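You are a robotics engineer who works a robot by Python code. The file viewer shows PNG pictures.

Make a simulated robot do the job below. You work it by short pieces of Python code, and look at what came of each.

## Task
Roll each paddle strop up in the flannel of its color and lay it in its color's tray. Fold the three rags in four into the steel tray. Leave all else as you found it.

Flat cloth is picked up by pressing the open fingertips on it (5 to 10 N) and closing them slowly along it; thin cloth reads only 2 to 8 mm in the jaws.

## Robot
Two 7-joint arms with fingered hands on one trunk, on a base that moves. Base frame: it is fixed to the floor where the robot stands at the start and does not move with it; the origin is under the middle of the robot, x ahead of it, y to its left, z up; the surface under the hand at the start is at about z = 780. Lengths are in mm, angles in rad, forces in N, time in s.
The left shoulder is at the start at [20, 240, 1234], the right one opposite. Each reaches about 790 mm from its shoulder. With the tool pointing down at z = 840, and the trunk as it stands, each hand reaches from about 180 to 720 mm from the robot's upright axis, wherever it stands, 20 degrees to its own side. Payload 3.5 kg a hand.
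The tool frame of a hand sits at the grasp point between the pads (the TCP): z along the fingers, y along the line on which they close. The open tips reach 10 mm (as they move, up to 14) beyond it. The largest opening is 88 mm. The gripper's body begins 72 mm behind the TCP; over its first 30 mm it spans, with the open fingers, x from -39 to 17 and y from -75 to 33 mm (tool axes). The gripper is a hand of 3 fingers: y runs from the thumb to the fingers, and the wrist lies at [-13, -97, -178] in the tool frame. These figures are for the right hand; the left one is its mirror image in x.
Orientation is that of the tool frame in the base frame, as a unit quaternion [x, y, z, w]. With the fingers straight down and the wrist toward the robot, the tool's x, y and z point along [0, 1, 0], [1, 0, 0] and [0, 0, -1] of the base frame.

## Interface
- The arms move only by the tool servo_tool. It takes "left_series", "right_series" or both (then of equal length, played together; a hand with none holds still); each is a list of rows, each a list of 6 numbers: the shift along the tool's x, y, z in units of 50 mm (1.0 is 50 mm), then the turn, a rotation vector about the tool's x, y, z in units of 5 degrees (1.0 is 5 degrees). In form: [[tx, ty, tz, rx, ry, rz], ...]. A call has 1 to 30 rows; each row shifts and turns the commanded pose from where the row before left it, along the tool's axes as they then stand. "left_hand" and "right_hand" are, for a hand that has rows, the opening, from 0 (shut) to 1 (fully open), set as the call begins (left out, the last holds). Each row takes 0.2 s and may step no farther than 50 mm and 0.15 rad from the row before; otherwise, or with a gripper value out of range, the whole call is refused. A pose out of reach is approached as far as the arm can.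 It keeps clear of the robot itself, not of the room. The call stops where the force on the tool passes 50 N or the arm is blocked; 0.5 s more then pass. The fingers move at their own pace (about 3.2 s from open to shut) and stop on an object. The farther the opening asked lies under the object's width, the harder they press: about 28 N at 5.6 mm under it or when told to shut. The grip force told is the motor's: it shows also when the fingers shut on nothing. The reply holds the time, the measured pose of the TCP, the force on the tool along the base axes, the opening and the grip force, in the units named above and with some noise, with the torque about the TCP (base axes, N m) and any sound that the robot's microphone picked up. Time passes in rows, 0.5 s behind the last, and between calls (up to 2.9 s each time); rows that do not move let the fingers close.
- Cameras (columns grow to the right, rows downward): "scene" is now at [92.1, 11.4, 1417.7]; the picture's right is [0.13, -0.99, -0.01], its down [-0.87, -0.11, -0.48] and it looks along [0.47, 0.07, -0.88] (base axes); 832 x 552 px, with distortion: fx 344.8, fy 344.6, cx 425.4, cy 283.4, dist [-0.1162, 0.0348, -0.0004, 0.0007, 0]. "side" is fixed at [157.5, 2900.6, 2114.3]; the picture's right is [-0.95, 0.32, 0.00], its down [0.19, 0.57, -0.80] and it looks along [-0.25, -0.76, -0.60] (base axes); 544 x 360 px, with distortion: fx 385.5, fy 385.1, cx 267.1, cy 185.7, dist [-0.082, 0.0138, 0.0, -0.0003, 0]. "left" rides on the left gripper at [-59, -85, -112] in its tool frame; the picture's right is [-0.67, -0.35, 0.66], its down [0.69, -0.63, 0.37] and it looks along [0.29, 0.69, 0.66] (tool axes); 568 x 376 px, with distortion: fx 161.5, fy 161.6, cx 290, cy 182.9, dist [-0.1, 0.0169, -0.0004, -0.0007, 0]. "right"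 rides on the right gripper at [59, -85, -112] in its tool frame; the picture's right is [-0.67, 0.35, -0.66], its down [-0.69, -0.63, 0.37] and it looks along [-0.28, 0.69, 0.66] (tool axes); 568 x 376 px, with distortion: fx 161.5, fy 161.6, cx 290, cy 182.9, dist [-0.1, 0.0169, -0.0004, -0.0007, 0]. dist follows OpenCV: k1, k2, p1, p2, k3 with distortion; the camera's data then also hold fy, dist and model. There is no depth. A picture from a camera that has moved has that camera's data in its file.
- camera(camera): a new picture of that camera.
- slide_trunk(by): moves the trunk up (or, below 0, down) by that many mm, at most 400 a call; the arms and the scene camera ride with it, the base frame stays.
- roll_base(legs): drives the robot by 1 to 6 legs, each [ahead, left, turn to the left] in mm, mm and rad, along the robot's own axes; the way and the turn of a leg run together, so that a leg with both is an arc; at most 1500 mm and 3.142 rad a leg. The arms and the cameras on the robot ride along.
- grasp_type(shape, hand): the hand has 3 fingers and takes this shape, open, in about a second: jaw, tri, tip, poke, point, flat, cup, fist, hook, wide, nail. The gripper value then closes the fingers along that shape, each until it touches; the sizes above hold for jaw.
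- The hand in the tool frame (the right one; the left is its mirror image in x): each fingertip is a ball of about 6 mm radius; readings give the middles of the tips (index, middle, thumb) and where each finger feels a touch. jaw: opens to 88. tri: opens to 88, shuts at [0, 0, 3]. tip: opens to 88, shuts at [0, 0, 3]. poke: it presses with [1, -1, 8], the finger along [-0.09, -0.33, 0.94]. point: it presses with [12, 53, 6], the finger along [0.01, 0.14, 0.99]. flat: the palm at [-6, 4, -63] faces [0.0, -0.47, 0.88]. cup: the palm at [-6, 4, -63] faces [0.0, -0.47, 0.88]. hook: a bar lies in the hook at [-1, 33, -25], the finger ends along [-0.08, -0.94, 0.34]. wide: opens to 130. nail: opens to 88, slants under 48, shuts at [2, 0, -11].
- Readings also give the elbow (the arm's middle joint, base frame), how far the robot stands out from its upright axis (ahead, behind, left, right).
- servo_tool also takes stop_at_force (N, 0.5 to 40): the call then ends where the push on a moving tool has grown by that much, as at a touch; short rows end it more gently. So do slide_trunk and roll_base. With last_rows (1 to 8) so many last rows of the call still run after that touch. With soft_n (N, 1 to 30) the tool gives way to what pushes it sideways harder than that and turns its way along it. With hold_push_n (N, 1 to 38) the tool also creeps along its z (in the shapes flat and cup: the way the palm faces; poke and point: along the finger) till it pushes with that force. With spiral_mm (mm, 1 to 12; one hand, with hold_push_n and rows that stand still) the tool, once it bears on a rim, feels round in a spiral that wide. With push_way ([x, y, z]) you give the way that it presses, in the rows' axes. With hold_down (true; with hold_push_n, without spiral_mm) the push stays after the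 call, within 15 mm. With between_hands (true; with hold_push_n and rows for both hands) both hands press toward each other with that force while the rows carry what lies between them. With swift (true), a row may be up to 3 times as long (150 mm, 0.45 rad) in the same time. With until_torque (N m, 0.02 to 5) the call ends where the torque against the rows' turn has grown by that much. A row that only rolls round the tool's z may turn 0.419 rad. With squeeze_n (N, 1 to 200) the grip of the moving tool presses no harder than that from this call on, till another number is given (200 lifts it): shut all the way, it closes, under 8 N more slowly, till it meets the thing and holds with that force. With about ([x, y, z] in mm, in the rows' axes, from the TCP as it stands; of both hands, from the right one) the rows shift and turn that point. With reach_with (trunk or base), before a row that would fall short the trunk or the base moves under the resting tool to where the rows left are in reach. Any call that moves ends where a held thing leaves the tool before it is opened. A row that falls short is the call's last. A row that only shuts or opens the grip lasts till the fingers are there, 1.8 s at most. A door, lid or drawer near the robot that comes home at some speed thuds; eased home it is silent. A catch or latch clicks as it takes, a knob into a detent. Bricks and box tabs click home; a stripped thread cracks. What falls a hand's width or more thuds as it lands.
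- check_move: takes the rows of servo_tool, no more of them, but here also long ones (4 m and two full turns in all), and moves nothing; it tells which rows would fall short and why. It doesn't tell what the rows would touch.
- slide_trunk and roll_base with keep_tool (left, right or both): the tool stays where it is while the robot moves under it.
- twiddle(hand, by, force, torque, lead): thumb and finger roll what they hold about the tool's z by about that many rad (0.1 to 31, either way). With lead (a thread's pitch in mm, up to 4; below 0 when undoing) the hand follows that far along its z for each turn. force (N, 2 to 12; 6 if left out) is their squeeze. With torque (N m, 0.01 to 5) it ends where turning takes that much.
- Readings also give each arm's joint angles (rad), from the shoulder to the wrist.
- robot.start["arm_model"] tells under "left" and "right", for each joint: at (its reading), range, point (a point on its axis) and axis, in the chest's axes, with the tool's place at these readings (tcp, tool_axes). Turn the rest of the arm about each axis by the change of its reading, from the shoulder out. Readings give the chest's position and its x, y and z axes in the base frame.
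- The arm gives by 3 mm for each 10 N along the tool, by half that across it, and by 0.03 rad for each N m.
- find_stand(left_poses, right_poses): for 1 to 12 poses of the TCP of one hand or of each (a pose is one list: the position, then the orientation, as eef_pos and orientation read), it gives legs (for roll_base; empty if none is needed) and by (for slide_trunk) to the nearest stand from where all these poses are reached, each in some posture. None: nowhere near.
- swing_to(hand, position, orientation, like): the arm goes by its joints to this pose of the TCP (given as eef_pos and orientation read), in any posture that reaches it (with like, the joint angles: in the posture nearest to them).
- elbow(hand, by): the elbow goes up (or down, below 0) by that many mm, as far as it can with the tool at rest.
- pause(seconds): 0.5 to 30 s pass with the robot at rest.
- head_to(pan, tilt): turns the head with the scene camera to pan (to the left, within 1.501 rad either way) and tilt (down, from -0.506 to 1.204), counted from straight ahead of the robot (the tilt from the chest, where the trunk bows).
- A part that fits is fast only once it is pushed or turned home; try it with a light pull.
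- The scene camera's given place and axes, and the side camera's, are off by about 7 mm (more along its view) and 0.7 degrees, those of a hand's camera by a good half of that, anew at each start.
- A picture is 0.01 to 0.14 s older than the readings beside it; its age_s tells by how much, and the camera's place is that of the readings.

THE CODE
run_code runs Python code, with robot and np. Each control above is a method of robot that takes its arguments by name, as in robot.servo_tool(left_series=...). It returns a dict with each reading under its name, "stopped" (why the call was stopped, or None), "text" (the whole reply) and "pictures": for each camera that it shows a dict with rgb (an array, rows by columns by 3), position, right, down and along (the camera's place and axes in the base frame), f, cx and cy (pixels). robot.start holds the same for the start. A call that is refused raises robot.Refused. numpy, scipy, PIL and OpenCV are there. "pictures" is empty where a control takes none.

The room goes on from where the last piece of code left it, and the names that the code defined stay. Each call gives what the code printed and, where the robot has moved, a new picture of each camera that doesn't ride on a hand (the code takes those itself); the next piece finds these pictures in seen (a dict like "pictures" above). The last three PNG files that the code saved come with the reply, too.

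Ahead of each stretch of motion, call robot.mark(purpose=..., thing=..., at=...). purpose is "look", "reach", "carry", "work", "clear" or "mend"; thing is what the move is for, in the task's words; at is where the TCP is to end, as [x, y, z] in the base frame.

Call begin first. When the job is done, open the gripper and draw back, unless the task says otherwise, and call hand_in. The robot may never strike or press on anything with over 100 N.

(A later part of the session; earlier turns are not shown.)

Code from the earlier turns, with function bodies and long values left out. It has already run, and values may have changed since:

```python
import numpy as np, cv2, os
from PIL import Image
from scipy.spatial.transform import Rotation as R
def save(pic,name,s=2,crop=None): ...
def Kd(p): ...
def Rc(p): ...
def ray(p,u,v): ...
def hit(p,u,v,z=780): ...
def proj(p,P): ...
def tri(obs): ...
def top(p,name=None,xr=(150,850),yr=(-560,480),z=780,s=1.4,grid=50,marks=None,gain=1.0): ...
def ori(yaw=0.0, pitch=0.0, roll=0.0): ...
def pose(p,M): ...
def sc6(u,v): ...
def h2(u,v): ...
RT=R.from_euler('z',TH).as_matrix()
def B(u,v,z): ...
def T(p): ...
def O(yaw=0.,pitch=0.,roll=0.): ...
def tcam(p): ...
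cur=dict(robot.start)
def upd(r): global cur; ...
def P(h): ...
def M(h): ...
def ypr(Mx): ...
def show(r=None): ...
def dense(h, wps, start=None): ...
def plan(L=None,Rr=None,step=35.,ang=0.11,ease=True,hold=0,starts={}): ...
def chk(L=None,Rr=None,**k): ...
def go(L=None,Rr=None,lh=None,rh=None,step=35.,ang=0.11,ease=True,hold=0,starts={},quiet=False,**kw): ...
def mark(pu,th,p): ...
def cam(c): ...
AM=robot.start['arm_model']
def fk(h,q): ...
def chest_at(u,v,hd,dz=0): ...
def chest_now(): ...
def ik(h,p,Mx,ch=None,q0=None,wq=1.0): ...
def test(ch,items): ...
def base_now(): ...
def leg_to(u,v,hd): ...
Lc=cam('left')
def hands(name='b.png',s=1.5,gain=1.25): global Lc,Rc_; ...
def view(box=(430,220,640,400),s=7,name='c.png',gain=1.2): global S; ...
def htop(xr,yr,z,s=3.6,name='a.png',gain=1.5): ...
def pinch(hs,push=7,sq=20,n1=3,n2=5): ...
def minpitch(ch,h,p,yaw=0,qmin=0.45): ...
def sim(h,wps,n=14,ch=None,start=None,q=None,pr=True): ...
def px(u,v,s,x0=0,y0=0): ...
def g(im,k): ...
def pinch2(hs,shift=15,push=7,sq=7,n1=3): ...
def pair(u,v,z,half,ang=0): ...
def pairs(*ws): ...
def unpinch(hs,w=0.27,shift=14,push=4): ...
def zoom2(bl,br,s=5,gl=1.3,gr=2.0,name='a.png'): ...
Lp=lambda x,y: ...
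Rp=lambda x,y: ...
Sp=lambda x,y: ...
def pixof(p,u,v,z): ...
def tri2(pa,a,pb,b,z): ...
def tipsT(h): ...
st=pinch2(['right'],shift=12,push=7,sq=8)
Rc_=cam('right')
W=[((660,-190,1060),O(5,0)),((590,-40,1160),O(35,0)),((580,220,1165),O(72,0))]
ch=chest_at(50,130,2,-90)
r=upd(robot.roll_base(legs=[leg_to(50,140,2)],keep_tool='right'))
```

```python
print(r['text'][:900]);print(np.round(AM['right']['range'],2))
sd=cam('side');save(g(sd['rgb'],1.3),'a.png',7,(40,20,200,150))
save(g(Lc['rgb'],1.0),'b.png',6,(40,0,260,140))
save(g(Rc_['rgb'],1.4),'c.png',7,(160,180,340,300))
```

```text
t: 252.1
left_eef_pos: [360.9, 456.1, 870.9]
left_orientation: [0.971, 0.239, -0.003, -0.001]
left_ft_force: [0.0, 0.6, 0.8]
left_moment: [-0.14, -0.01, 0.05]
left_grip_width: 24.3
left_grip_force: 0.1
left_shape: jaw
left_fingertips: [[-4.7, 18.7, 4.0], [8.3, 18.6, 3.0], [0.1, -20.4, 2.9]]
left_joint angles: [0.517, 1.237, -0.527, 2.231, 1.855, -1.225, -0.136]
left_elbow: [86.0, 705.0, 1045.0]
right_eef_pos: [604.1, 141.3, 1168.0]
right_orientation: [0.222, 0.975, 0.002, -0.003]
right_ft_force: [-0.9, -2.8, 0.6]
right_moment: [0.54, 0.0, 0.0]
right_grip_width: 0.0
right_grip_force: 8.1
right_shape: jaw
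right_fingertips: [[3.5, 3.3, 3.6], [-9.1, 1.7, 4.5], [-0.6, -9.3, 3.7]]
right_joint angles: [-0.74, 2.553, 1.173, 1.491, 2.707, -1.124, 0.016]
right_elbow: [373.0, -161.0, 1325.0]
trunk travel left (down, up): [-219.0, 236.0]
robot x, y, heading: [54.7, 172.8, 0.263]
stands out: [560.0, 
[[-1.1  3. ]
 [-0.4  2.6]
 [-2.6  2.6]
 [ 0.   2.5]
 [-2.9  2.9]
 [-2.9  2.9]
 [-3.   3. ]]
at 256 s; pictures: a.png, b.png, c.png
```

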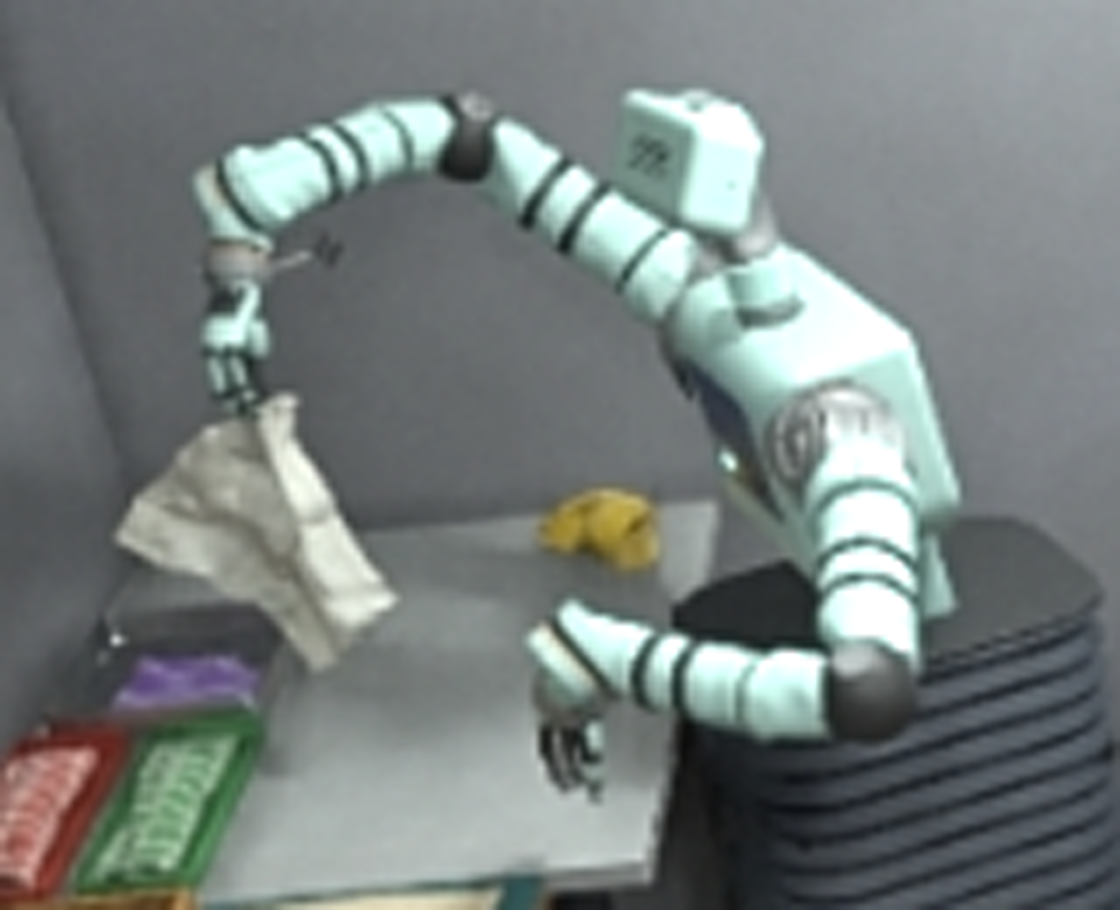

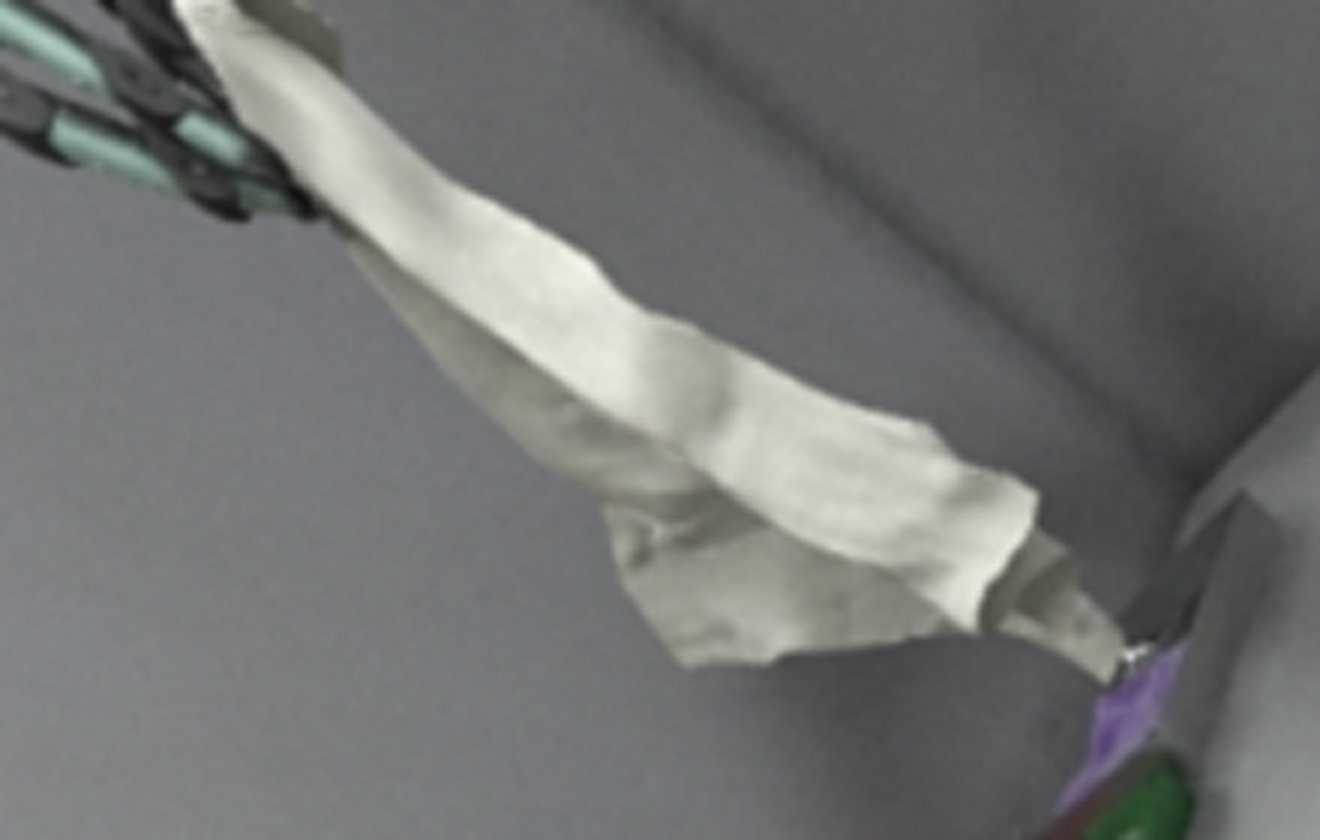

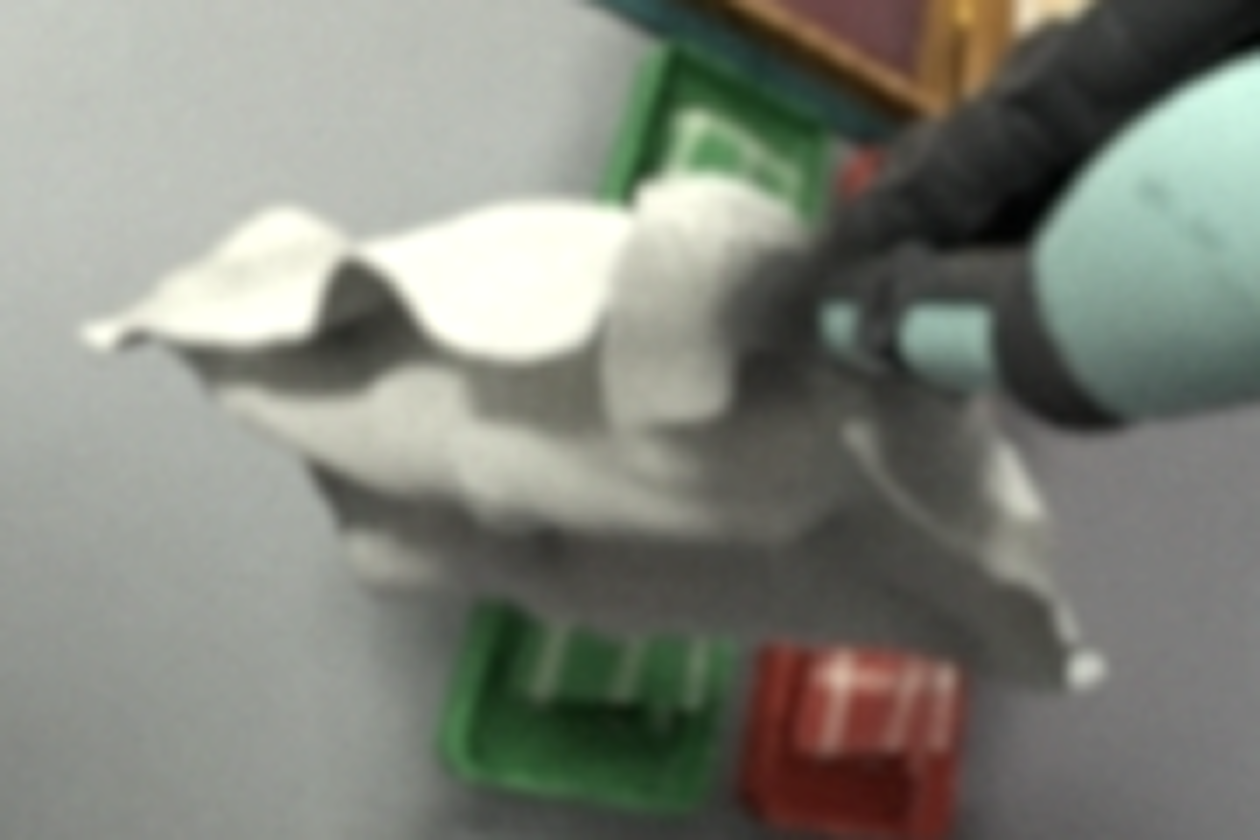

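```python
ch=chest_now();c,A=ch
q0=np.array(cur['right_joint angles'])
for tgt,yw in [((560,-40,1160),10),((540,20,1160),20),((580,-100,1160),10)]:
    e,q1,pts=ik('right',np.array(tgt,float),O(yw,0),ch,q0=[0.8,1.2,-0.3,1.7,2.0,-1.8,1.0],wq=0.5)
    print(tgt,e,q1.round(2),pts[3].round())
    for s in np.linspace(0,1,7):
        t,Rm,pp=fk('right',q0+(q1-q0)*s)
        print('   ',(c+A@t).round(),(c+A@pp[3]).round(),(A@Rm)[:,2].round(2))
```

```text
(560, -40, 1160) 0.0033851386016202183 [ 0.5  1.6  0.4  2.1  2.2 -2.2  1.5] [ 353. -271. 1168.]
    [ 580.  218. 1169.] [ 393. -111. 1324.] [-0.  0. -1.]
    [ 578.  138. 1195.] [ 364. -158. 1331.] [-0.  -0.1 -1. ]
    [ 571.   66. 1207.] [ 339. -203. 1319.] [-0.  -0.1 -1. ]
    [ 562.    9. 1204.] [ 323. -239. 1291.] [-0.1 -0.1 -1. ]
    [ 555.  -29. 1191.] [ 320. -265. 1253.] [-0.1 -0.1 -1. ]
    [ 555.  -46. 1173.] [ 330. -276. 1210.] [-0.1 -0.1 -1. ]
    [ 560.  -40. 1160.] [ 353. -271. 1168.] [ 0. -0. -1.]
(540, 20, 1160) 0.0028497900924650743 [ 0.7  1.7  0.1  2.1  2.2 -1.9  1.4] [ 354. -262. 1209.]
    [ 580.  218. 1169.] [ 393. -111. 1324.] [-0.  0. -1.]
    [ 578.  144. 1195.] [ 361. -154. 1337.] [ 0.  -0.1 -1. ]
    [ 570.   79. 1207.] [ 334. -196. 1330.] [ 0.  -0.1 -1. ]
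    [ 560.   31. 1204.] [ 317. -231. 1308.] [-0.  -0.1 -1. ]
    [ 550.    4. 1190.] [ 315. -256. 1275.] [-0.  -0.1 -1. ]
    [ 544.    1. 1173.] [ 328. -267. 1240.] [-0. -0. -1.]
    [ 540.   20. 1160.] [ 354. -262. 1209.] [ 0. -0. -1.]
(580, -100, 1160) 0.0030205786579085695 [ 0.3  1.5  0.6  1.9  2.2 -2.3  1.4] [ 347. -276. 1134.]
    [ 580.  218. 1169.] [ 393. -111. 1324.] [-0.  0. -1.]
    [ 584.  131. 1201.] [ 365. -163. 1327.] [ 0.  -0.1 -1. ]
    [ 581.   51. 1217.] [ 340. -210. 1311.] [ 0.  -0.1 -1. ]
    [ 574.  -16. 1216.] [ 323. -248. 1278.] [-0.  -0.1 -1. ]
    [ 569.  -66. 1202.] [ 318. -274. 1234.] [-0.  -0.1 -1. ]
    [ 571.  -94. 1181.] [ 327. -284. 1184.] [-0. -0. -1.]
    [ 580. -100. 1160.] [ 347. -276. 1134.] [ 0. -0. -1.]
at 256 s; pictures: none, as the robot has not moved
```

```python
S=cam('scene');save(g(S['rgb'],1.0),'a.png',5,(530,0,730,200))
E=tri([(S,553,156),(Lc,40+978/6,630/6)]);print('E',E,tri([(S,553,156),(sd,40+398/7,20+602/7)]),tri([(S,553,156),(Rc_,160+85/7,180+335/7)]))
print('E2',tri([(S,573,188),(Lc,40+1110/6,682/6)]),tri([(S,573,188),(sd,40+320/7,20+670/7)]))
print('F',tri([(Rc_,160+1095/7,180+675/7),(sd,40+118/7,20+540/7)]),tri([(Rc_,160+1095/7,180+675/7),(Lc,40+685/6,668/6)]))
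print(P('right'))
```

```text
E (array([538.2, 259.6, 951. ]), [7.867297276416063, 7.867297276416053]) (array([488.7, 263.7, 981.2]), [18.30564926049787, 18.305649260497994]) (array([509.7, 238.4, 979.4]), [24.24591777263108, 24.245917772631095])
E2 (array([563.8, 216. , 888.6]), [3.2947728488790093, 3.2947728488791053]) (array([582.5, 216.7, 877.8]), [3.119579141997044, 3.1195791419970913])
F (array([ 756.8,  190. , 1038.8]), [11.494711221214951, 11.494711221214864]) (array([ 773.7,  188.9, 1037.3]), [2.217340071876387, 2.2173400718760896])
[ 580.1  220.  1168. ]
at 257 s; pictures: a.png
```

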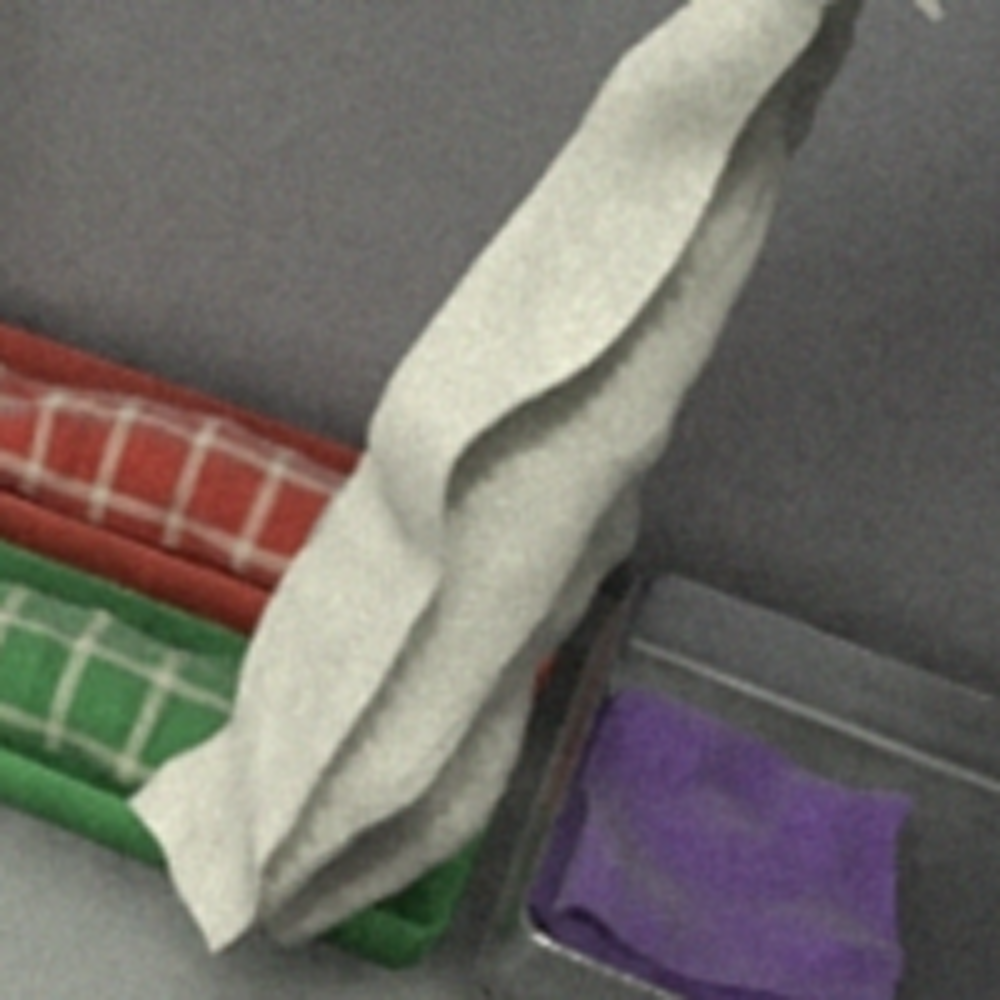

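```python
oS=(S,573,190);oR=(Rc_,160+85/7,180+335/7);oD=(sd,40+398/7,20+602/7);oL=(Lc,40+1035/6,495/6)
print(tri([oS,oR]),tri([oS,oL]),tri([oS,oD]),tri([oR,oL]),sep='\n')
print('fold',tri([(S,556.4,160.6),(Lc,40+978/6,630/6),(Rc_,160+280/7,180+208/7)]))
print('G',tri([(sd,40+320/7,20+670/7),(Lc,40+1110/6,682/6)]))
ch=chest_now()
for tgt,yw in [((504,86,1140),22),((520,60,1140),22),((520,60,1140),45)]:
    e,q1,pts=ik('right',np.array(tgt,float),O(yw,0),ch,q0=[0.8,1.2,-0.3,1.7,2.0,-1.8,1.0],wq=0.5)
    print(tgt,e,q1.round(2).tolist(),pts[3].round())
```

```text
(array([507.6, 219.7, 947.7]), [0.2783772332073224, 0.2783772332072139])
(array([498. , 218.8, 955.2]), [2.063440883013573, 2.063440883013664])
(array([493.1, 220.7, 953.1]), [6.728772814890428, 6.7287728148902906])
(array([504.4, 215.7, 954.2]), [4.314846428538628, 4.314846428538717])
fold (array([536.1, 259.8, 951.2]), [4.80899918691797, 6.9633968010485345, 6.56741551302088])
G (array([590.5, 192.1, 874.5]), [5.369220731982578, 5.369220731982771])
(504, 86, 1140) 0.003609238170215662 [1.22, 1.59, -0.37, 2.32, 2.21, -1.99, 1.74] [ 399. -227. 1209.]
(520, 60, 1140) 0.002129073939991742 [1.01, 1.68, -0.21, 2.27, 2.17, -1.88, 1.56] [ 374. -248. 1211.]
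(520, 60, 1140) 0.0015775496466529217 [0.76, 1.54, 0.09, 2.18, 2.27, -1.86, 1.08] [ 385. -248. 1164.]
at 257 s; pictures: none, as the robot has not moved
```

```python
tgt=np.array([525,50,1125.]);Mr=O(-8,0)
e,q1,pts=ik('right',tgt,Mr,ch,q0=[0.8,1.2,-0.3,1.9,2.0,-1.8,1.8],wq=0.5);print(e,q1.round(2).tolist(),pts[3].round())
c,A=ch;q0=np.array(cur['right_joint angles'])
for s in np.linspace(0,1,7):
    t,Rm,pp=fk('right',q0+(q1-q0)*s);print('   ',(c+A@t).round(),(c+A@pp[3]).round(),(A@Rm)[:,2].round(2))
def OM(zdir,ydir):
    z=np.array(zdir,float);z/=np.linalg.norm(z);y=np.array(ydir,float);y-=z*(y@z);y/=np.linalg.norm(y)
    return RT@np.column_stack([np.cross(y,z),y,z])
def Oair(az,tilt):
    a=np.radians(az);t=np.radians(tilt)
    return OM([np.cos(a)*np.cos(t),np.sin(a)*np.cos(t),-np.sin(t)],[-np.sin(a),np.cos(a),0])
print(np.round(Oair(-90,90)-O(0,0),3))
o=sim('left',[((360,330,930),Oair(-75,65)),((460,155,945),Oair(-30,38)),((522,120,915),Oair(-28,35))],n=6)
```

```text
0.005487437273310513 [1.34, 1.61, -0.58, 2.33, 2.3, -2.34, 2.39] [ 401. -223. 1219.]
    [ 580.  218. 1169.] [ 393. -111. 1324.] [-0.  0. -1.]
    [ 572.  118. 1193.] [ 350. -163. 1341.] [-0.1 -0.1 -1. ]
    [ 556.   36. 1194.] [ 318. -212. 1328.] [-0.2 -0.1 -1. ]
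    [ 539.  -11. 1172.] [ 308. -249. 1293.] [-0.2 -0.  -1. ]
    [ 529.  -20. 1143.] [ 324. -264. 1252.] [-0.2  0.  -1. ]
    [ 526.    5. 1123.] [ 359. -255. 1224.] [-0.2  0.  -1. ]
    [ 525.   50. 1125.] [ 401. -223. 1219.] [ 0.  0. -1.]
[[-0.  0. -0.]
 [ 0.  0. -0.]
 [-0. -0.  0.]]
[297. 500. 871.] 0.0 [  -6.  710. 1044.] [ 253.  586. 1049.] [0.51, 1.24, -0.53, 2.22, 1.86, -1.22, -0.15]
[325. 416. 908.] 0.1 [  37.  691. 1002.] [ 240.  501. 1072.] [0.6, 1.04, -0.58, 2.44, 1.39, -1.34, 0.96]
[360. 330. 930.] 0.0 [ 85. 406. 847.] [ 244.  389. 1086.] [0.34, -0.1, -0.41, 2.46, 1.01, -2.43, 1.52]
[410. 228. 940.] 0.0 [102. 380. 855.] [ 255.  261. 1067.] [0.4, -0.16, -0.85, 2.24, 0.29, -2.06, 1.96]
[460. 155. 945.] 0.0 [133. 328. 882.] [ 283.  145. 1044.] [0.51, -0.35, -1.02, 1.82, -0.12, -1.97, 2.55]
[495. 130. 937.] 0.0 [178. 337. 906.] [ 317.  118. 1032.] [0.72, -0.35, -1.02, 1.61, -0.01, -1.97, 2.76]
[522. 120. 915.] 0.0 [197. 339. 920.] [ 341.  106. 1007.] [0.82, -0.35, -1.03, 1.44, -0.01, -1.87, 2.87]
at 257 s; pictures: none, as the robot has not moved
```

```python
def iks(h,p,Mx,ch,n=12):
    rs=np.random.RandomState(1);out=[]
    for i in range(n):
        q0=np.array([0.7,0.7,-0.3,1.6,1.0,-1.3,0.5])+rs.randn(7)*[.3,.3,.4,.3,1.,.6,1.]
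        q0[:4]=[0.7,0.7,-0.4,1.7]
        e,q,pts=ik(h,np.array(p,float),Mx,ch,q0=q0,wq=0.3)
        if e<1: out.append((round(float(np.abs(q[4:]).sum()),1),q.round(1).tolist(),pts[3].round().tolist()))
    return sorted(out)[:2]
for E_ in [(520,170,905),(480,260,905)]:
  for az,tl in [(-30,35),(0,35),(20,35),(-30,55),(0,55),(-60,45)]:
    print(E_,az,tl,iks('left',E_,Oair(az,tl),ch,6)[:1])
for az,tl in [(0,35),(20,35),(45,35),(20,10)]:
    a=np.radians(az);t=np.radians(tl)
    print('flip',az,tl,iks('left',(520,170,905),OM([np.cos(a)*np.cos(t),np.sin(a)*np.cos(t),-np.sin(t)],[np.sin(a),-np.cos(a),0]),ch,6)[:1])
```

```text
(520, 170, 905) -30 35 [(4.3, [0.5, -0.4, -0.9, 1.6, -0.3, -1.6, 2.4], [137.0, 332.0, 882.0])]
(520, 170, 905) 0 35 []
(520, 170, 905) 20 35 []
(520, 170, 905) -30 55 [(5.0, [0.8, -0.4, -0.8, 1.5, 0.3, -2.1, 2.6], [205.0, 343.0, 926.0])]
(520, 170, 905) 0 55 []
(520, 170, 905) -60 45 [(3.2, [0.5, -0.4, -0.6, 1.7, 0.2, -1.4, 1.6], [139.0, 337.0, 881.0])]
(480, 260, 905) -30 35 [(3.6, [0.1, -0.4, -0.7, 2.0, -0.4, -1.3, 1.9], [53.0, 311.0, 860.0])]
(480, 260, 905) 0 35 [(5.4, [0.5, -0.4, -0.9, 1.7, -0.4, -2.1, 2.9], [125.0, 328.0, 877.0])]
(480, 260, 905) 20 35 []
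(480, 260, 905) -30 55 [(4.1, [0.4, -0.4, -0.7, 1.9, -0.0, -2.0, 2.1], [123.0, 332.0, 876.0])]
(480, 260, 905) 0 55 []
(480, 260, 905) -60 45 [(3.2, [0.3, -0.4, -0.4, 2.0, 0.3, -1.6, 1.3], [89.0, 329.0, 863.0])]
flip 0 35 [(1.4, [1.4, 0.3, -1.4, 1.8, 0.5, -0.7, 0.1], [283.0, 533.0, 1062.0])]
flip 20 35 [(1.8, [0.9, -0.0, -1.0, 1.7, 0.4, -1.3, -0.1], [210.0, 439.0, 916.0])]
flip 45 35 [(1.7, [0.7, -0.4, -0.9, 1.5, -0.1, -1.6, 0.1], [178.0, 339.0, 905.0])]
flip 20 10 [(1.4, [0.8, 0.0, -1.2, 1.7, -0.3, -1.1, -0.0], [195.0, 455.0, 905.0])]
at 257 s; pictures: none, as the robot has not moved
```

```python
tgt=np.array([590,120,1120.]);Mr=O(0,35)
e,q1,pts=ik('right',tgt,Mr,ch,q0=[0.8,1.0,-0.3,1.9,1.0,-1.5,1.2],wq=0.5);print(e,q1.round(2).tolist(),pts[3].round())
for s in np.linspace(0,1,7):
    t,Rm,pp=fk('right',q0+(q1-q0)*s);print('   ',(c+A@t).round(),(c+A@pp[3]).round(),(A@Rm)[:,2].round(2))
WL=[((430,360,930),Oair(-85,75)),((535,225,945),Oair(-45,55)),((565,195,900),Oair(-45,55))]
print(chk(WL,None))
o=sim('left',WL,n=6)
```

```text
0.0045562340195213985 [0.85, 0.3, 0.0, 2.43, 0.75, -2.61, 1.37] [412.  17. 937.]
    [ 580.  218. 1169.] [ 393. -111. 1324.] [-0.  0. -1.]
    [ 619.   31. 1185.] [ 345. -214. 1300.] [ 0.1 -0.2 -1. ]
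    [ 622. -105. 1145.] [ 315. -281. 1219.] [ 0.1 -0.3 -0.9]
    [ 625. -150. 1074.] [ 318. -291. 1107.] [ 0.1 -0.3 -0.9]
    [ 637.  -99. 1027.] [ 351. -236. 1003.] [ 0.2 -0.3 -0.9]
    [ 637.   10. 1043.] [ 393. -124.  942.] [ 0.4 -0.2 -0.9]
    [ 590.  120. 1120.] [412.  17. 937.] [ 0.6  0.  -0.8]
every row is in reach
left fingertips at the last pose, as now bent (base frame): [[605.0, 125.0, 900.0], [598.0, 134.0, 892.0], [572.0, 105.0, 898.0]]
[297. 500. 871.] 0.0 [  -6.  710. 1044.] [ 253.  586. 1049.] [0.51, 1.24, -0.53, 2.22, 1.86, -1.22, -0.15]
[367. 429. 908.] 0.0 [  78.  689. 1013.] [ 290.  505. 1079.] [0.76, 0.99, -0.65, 2.27, 1.47, -1.37, 0.82]
[430. 360. 930.] 0.0 [176. 632. 999.] [ 328.  410. 1098.] [0.99, 0.68, -0.81, 2.19, 1.26, -1.76, 1.72]
[491. 281. 940.] 0.0 [233. 547. 980.] [ 363.  317. 1093.] [1.07, 0.34, -0.89, 1.98, 1.02, -1.94, 2.19]
[535. 225. 945.] 0.0 [255. 465. 970.] [ 387.  236. 1083.] [1.1, 0.06, -0.91, 1.73, 0.79, -2.05, 2.58]
[556. 204. 932.] 0.0 [266. 448. 981.] [ 408.  215. 1070.] [1.16, 0.01, -0.95, 1.59, 0.73, -1.93, 2.56]
[565. 195. 900.] 0.0 [265. 443. 980.] [ 417.  206. 1038.] [1.16, -0.0, -1.02, 1.49, 0.66, -1.8, 2.56]
at 257 s; pictures: scene, side
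```

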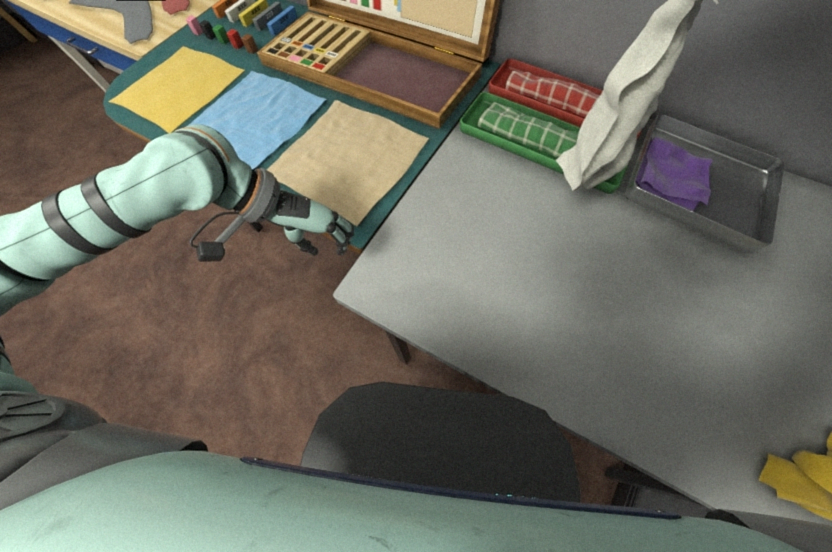

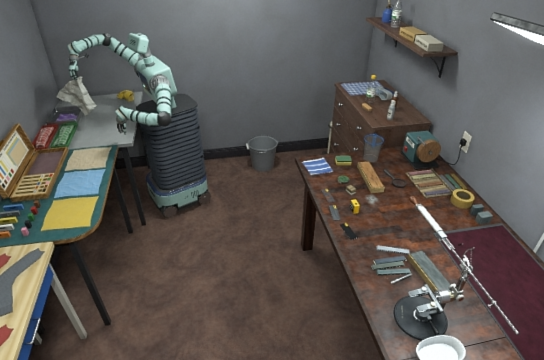

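```python
for tgt,yw,pt in [((620,110,1120),8,10),((630,130,1115),5,0),((630,130,1115),12,5)]:
    e,q1,pts=ik('right',np.array(tgt,float),O(yw,pt),ch,q0=[1.0,1.2,-0.3,1.9,1.8,-1.8,1.5],wq=0.5);print(tgt,yw,pt,round(e,2),q1.round(2).tolist(),pts[3].round())
    for s in np.linspace(0,1,5):
        t,Rm,pp=fk('right',q0+(q1-q0)*s);print('   ',(c+A@t).round(),(c+A@pp[3]).round(),(A@Rm)[:,2].round(2))
print(chk([((430,360,930),Oair(-85,75)),((570,235,945),Oair(-38,55)),((612,205,897),Oair(-38,55))],None))
```

```text
(620, 110, 1120) 8 10 0.0 [1.2, 1.3, -0.49, 2.1, 1.74, -2.12, 1.85] [ 450. -175. 1155.]
    [ 580.  218. 1169.] [ 393. -111. 1324.] [-0.  0. -1.]
    [ 607.   41. 1203.] [ 334. -205. 1321.] [ 0.  -0.1 -1. ]
    [ 608.  -54. 1164.] [ 323. -264. 1252.] [-0.  -0.1 -1. ]
    [ 621.  -20. 1110.] [ 373. -256. 1175.] [-0.  0. -1.]
    [ 620.  110. 1120.] [ 450. -175. 1155.] [ 0.2  0.  -1. ]
(630, 130, 1115) 5 0 0.0 [1.37, 1.22, -0.65, 1.9, 1.91, -2.22, 1.91] [ 468. -142. 1170.]
    [ 580.  218. 1169.] [ 393. -111. 1324.] [-0.  0. -1.]
    [ 612.   26. 1214.] [ 331. -211. 1319.] [ 0.  -0.1 -1. ]
    [ 614.  -68. 1165.] [ 327. -267. 1240.] [-0.1  0.1 -1. ]
    [ 630.  -14. 1102.] [ 390. -243. 1167.] [-0.2  0.1 -1. ]
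    [ 630.  130. 1115.] [ 468. -142. 1170.] [ 0. -0. -1.]
(630, 130, 1115) 12 5 0.0 [1.25, 1.22, -0.52, 1.98, 1.78, -2.11, 1.74] [ 463. -153. 1151.]
    [ 580.  218. 1169.] [ 393. -111. 1324.] [-0.  0. -1.]
    [ 613.   32. 1211.] [ 333. -210. 1318.] [ 0.  -0.1 -1. ]
    [ 617.  -64. 1166.] [ 326. -268. 1241.] [-0.1  0.  -1. ]
    [ 633.  -15. 1105.] [ 384. -249. 1163.] [-0.1  0.1 -1. ]
    [ 630.  130. 1115.] [ 463. -153. 1151.] [ 0.1  0.  -1. ]
every row is in reach
left fingertips at the last pose, as now bent (base frame): [[652.0, 131.0, 897.0], [644.0, 139.0, 889.0], [621.0, 107.0, 895.0]]
at 257 s; pictures: scene, side
```

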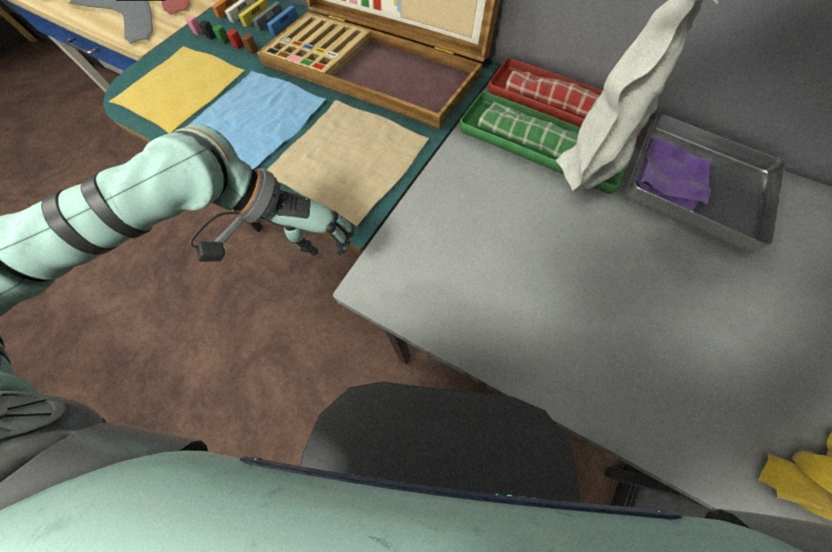

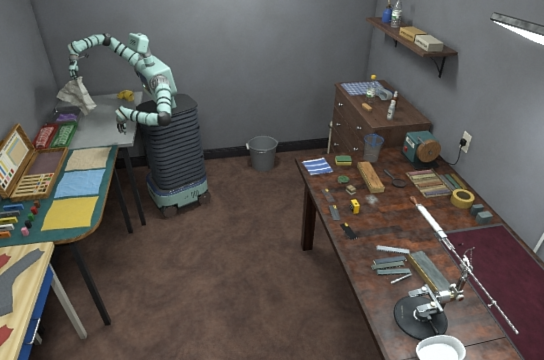

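```python
tgt=np.array([612,95,1125.]);Mr=O(8,3)
e,q1,pts=ik('right',tgt,Mr,ch,q0=[1.0,1.2,-0.3,1.9,1.8,-1.8,1.5],wq=0.5);print(q1.round(2).tolist())
mark('carry','white rag',tgt)
r=upd(robot.swing_to(hand='right',position=[float(x) for x in B(*tgt)],orientation=[float(x) for x in R.from_matrix(Mr).as_quat()],like=[float(x) for x in q1]));show(r)
hands('b.png',gain=1.1);view(box=(560,20,832,260),s=4.5,name='c.png',gain=1.1)
```

```text
[1.25, 1.36, -0.51, 2.04, 1.91, -2.13, 1.82]
L p [297.7 499.3 871. ] ypr [-54.6  -0.2  -0.3] F [0.1 0.  0.8] w 24.3 gf 0.1 elb [  -8.  709. 1045.] q [0.515, 1.236, -0.529, 2.227, 1.852, -1.225, -0.138]
R p [ 612.2   95.4 1125.3] ypr [8.1 3.  0.2] F [-1.5 -3.1 -0.2] w 0.0 gf 8.2 elb [ 438. -187. 1181.] q [1.272, 1.388, -0.552, 2.039, 1.908, -2.086, 1.803]
t 260.8 base [ 31.4 178.6] 22.7 trunk [-219.0, 236.0]
at 262 s; pictures: scene, side, b.png, c.png
```

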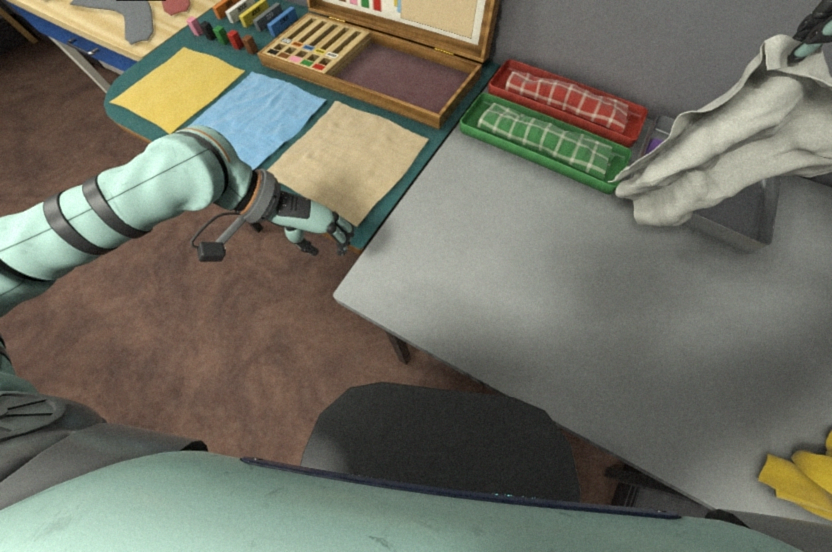

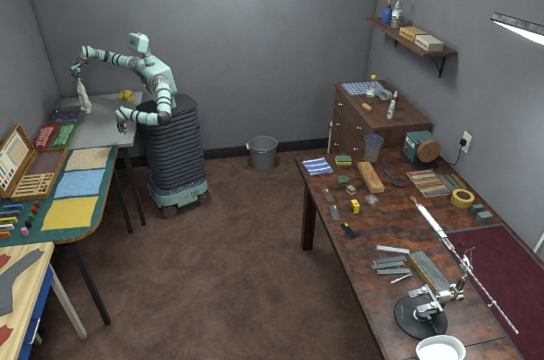

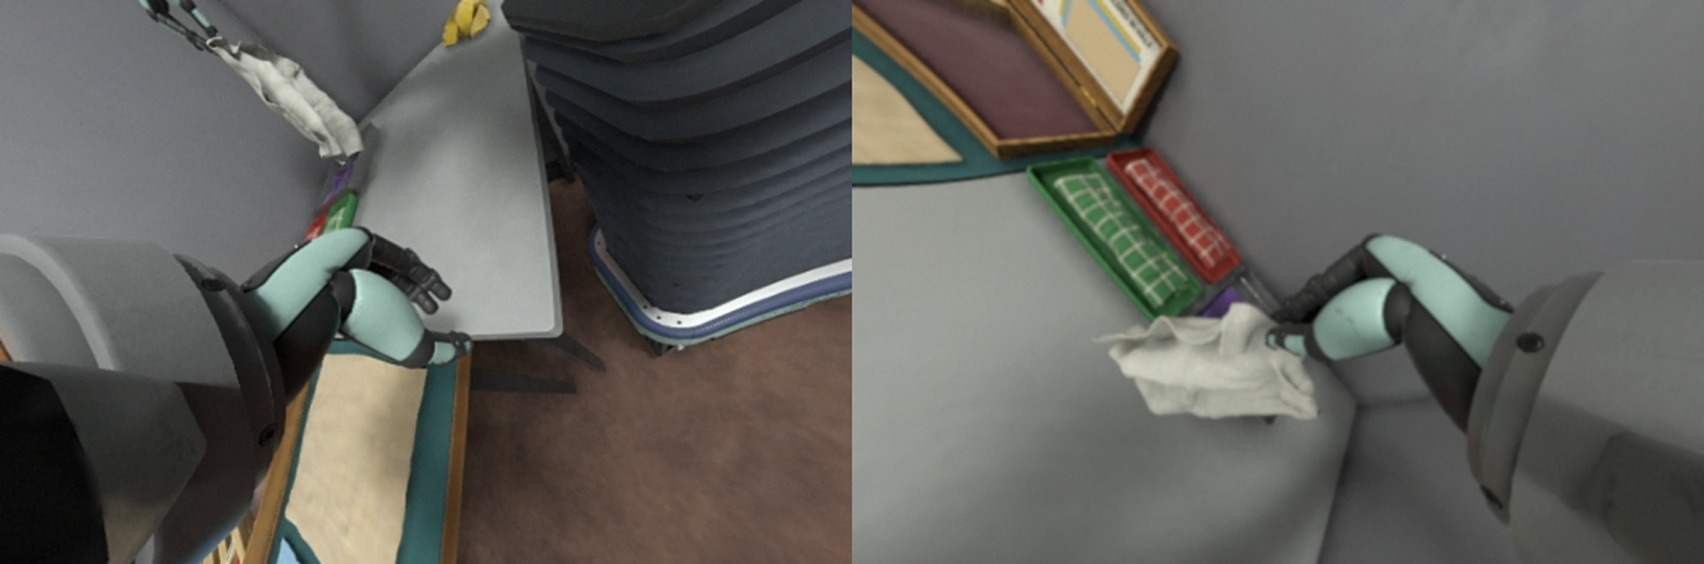

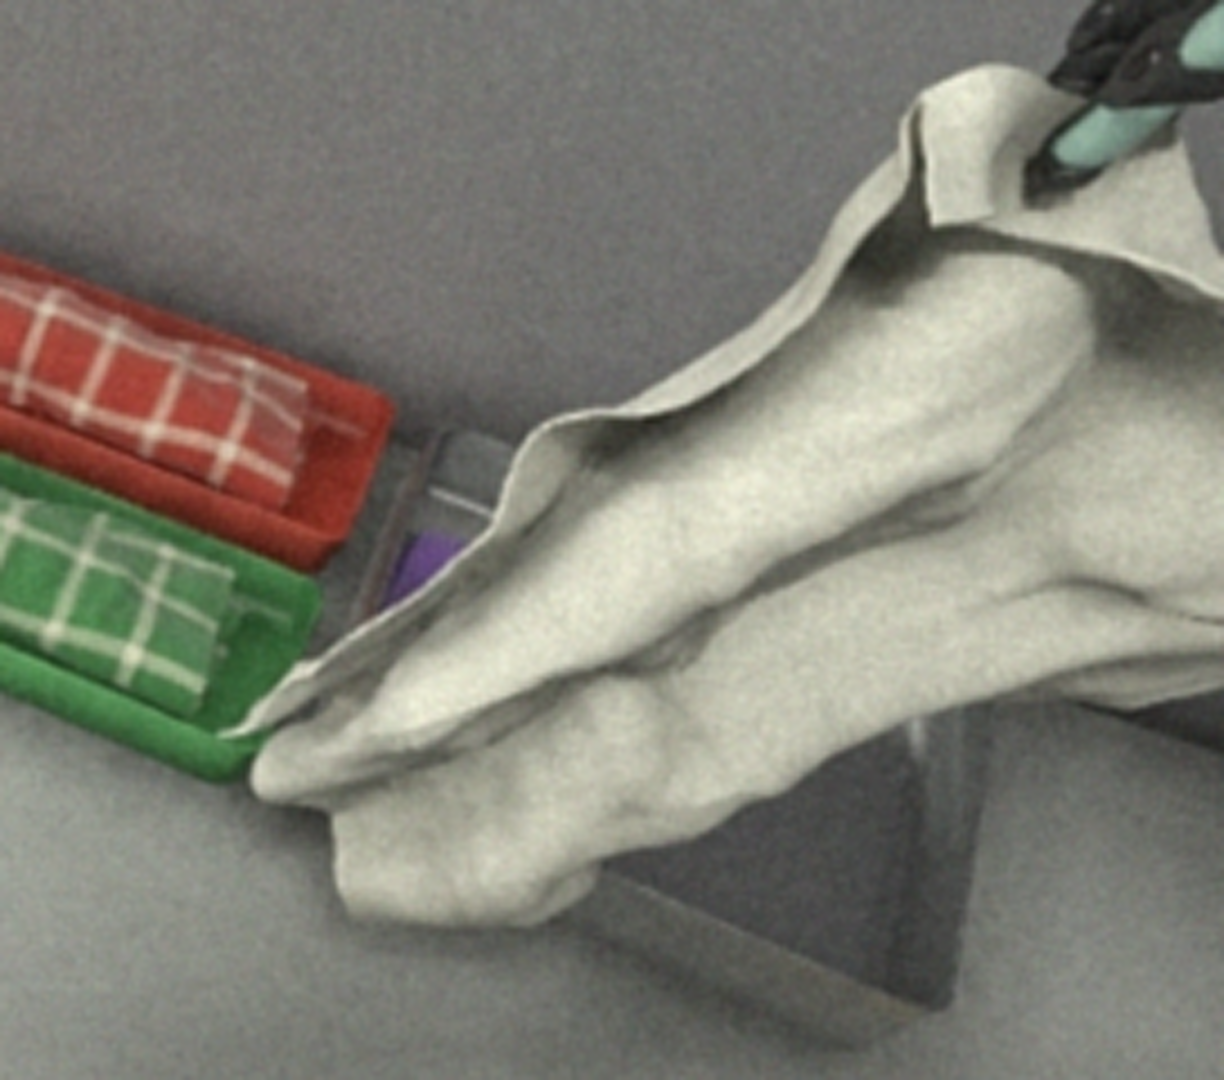

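```python
a=cv2.resize(g(Lc['rgb'],1.0)[50:120,180:260],None,fx=11,fy=11,interpolation=cv2.INTER_CUBIC)
b=cv2.resize(g(Rc_['rgb'],1.3)[200:270,150:230],None,fx=11,fy=11,interpolation=cv2.INTER_CUBIC)
Image.fromarray(np.hstack([a,b])).save('a.png')
Sp=lambda x,y:(560+x/4.5,20+y/4.5)
print('E',tri([(S,*Sp(218,737)),(Rc_,241/1.5,341/1.5)]))
print('lobe',tri([(S,*Sp(255,780)),(Rc_,(1110-852)/1.5,358/1.5)]))
print('kink',tri([(S,*Sp(535,428)),(Rc_,(1160-852)/1.5,318/1.5)]))
print(S['position'])
```

```text
E (array([576.6, 173.2, 917.6]), [1.1798845841623653, 1.179884584162375])
lobe (array([580.6, 151.2, 902.2]), [4.129097646863432, 4.1290976468634275])
kink (array([ 595.5,  145.7, 1041.1]), [2.295350585904112, 2.2953505859040515])
[ 155.9  237.8 1316.6]
at 262 s; pictures: a.png
```

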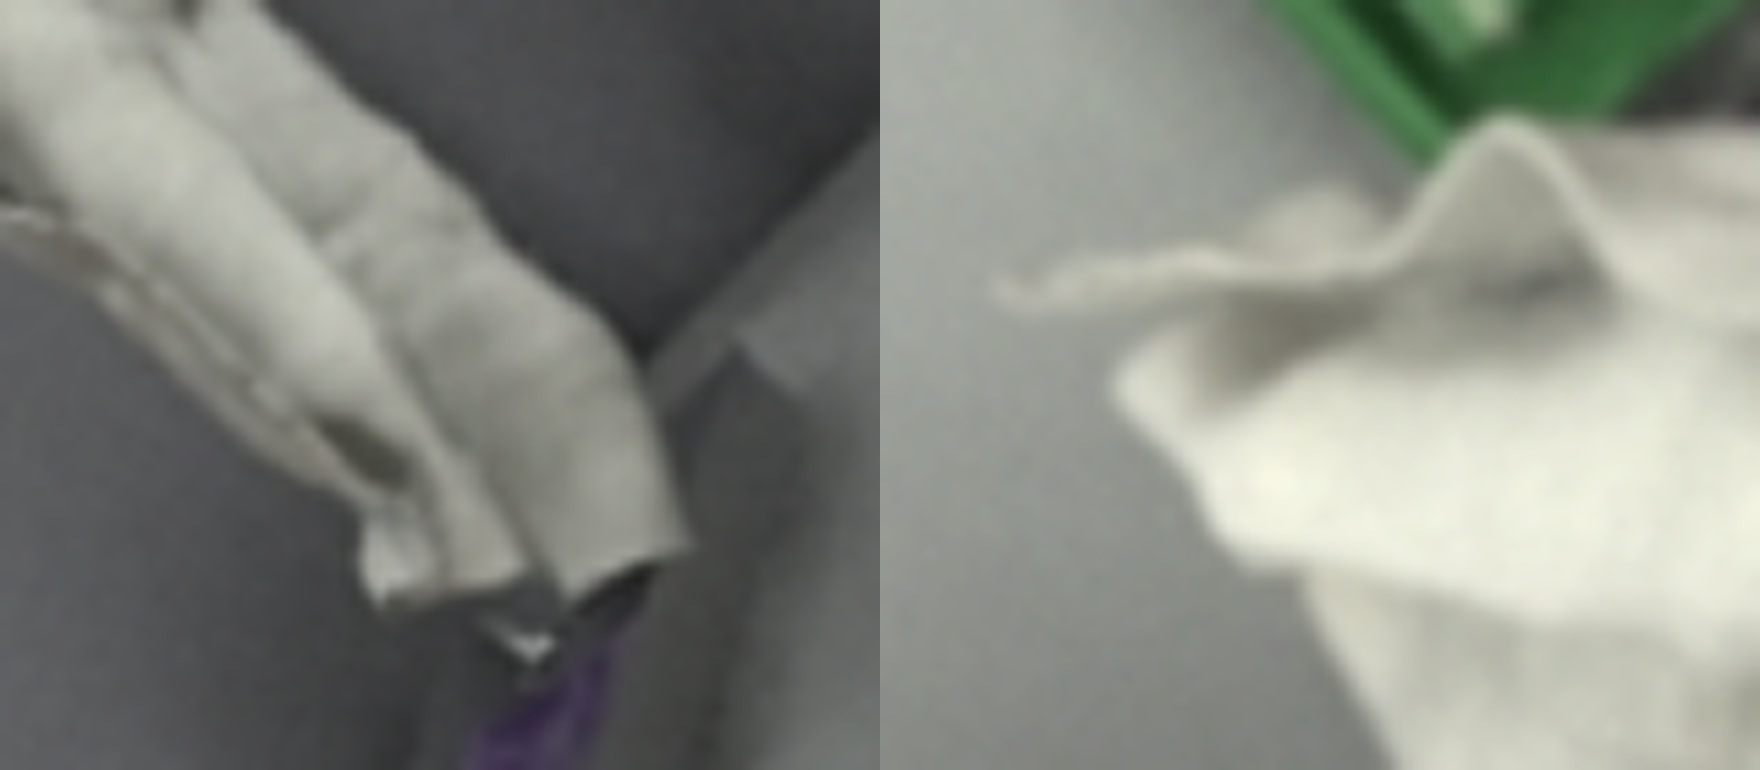

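```python
mark('reach','white rag',(535,198,940))
WL=[((410,370,925),Oair(-90,75)),((535,198,940),Oair(-36,52))]
print(chk(WL,None))
r=go(WL,None,lh=0.36,step=35,ang=0.135)
hands('b.png',gain=1.1);view(box=(540,80,740,250),s=6,name='c.png',gain=1.1)
save(g(Lc['rgb'],1.1),'a.png',5,(200,90,420,300))
```

```text
every row is in reach
left fingertips at the last pose, as now bent (base frame): [[574.0, 135.0, 940.0], [566.0, 142.0, 931.0], [544.0, 110.0, 938.0]]
L p [535.7 197.7 940. ] ypr [ 54.    0.2 -37.8] F [ 0.6 -1.   2.9] w 29.1 gf 0.1 elb [258. 430. 973.] q [1.127, -0.049, -0.97, 1.644, 0.742, -2.176, 2.838]
R p [ 612.6   94.5 1124.9] ypr [8.3 3.  0.2] F [-0.7 -2.8  1.1] w 0.0 gf 8.0 elb [ 439. -187. 1181.] q [1.279, 1.389, -0.553, 2.04, 1.913, -2.091, 1.808]
t 265.8 base [ 31.4 178.6] 22.7 trunk [-219.0, 236.0]
at 267 s; pictures: scene, side, b.png, c.png, a.png
```

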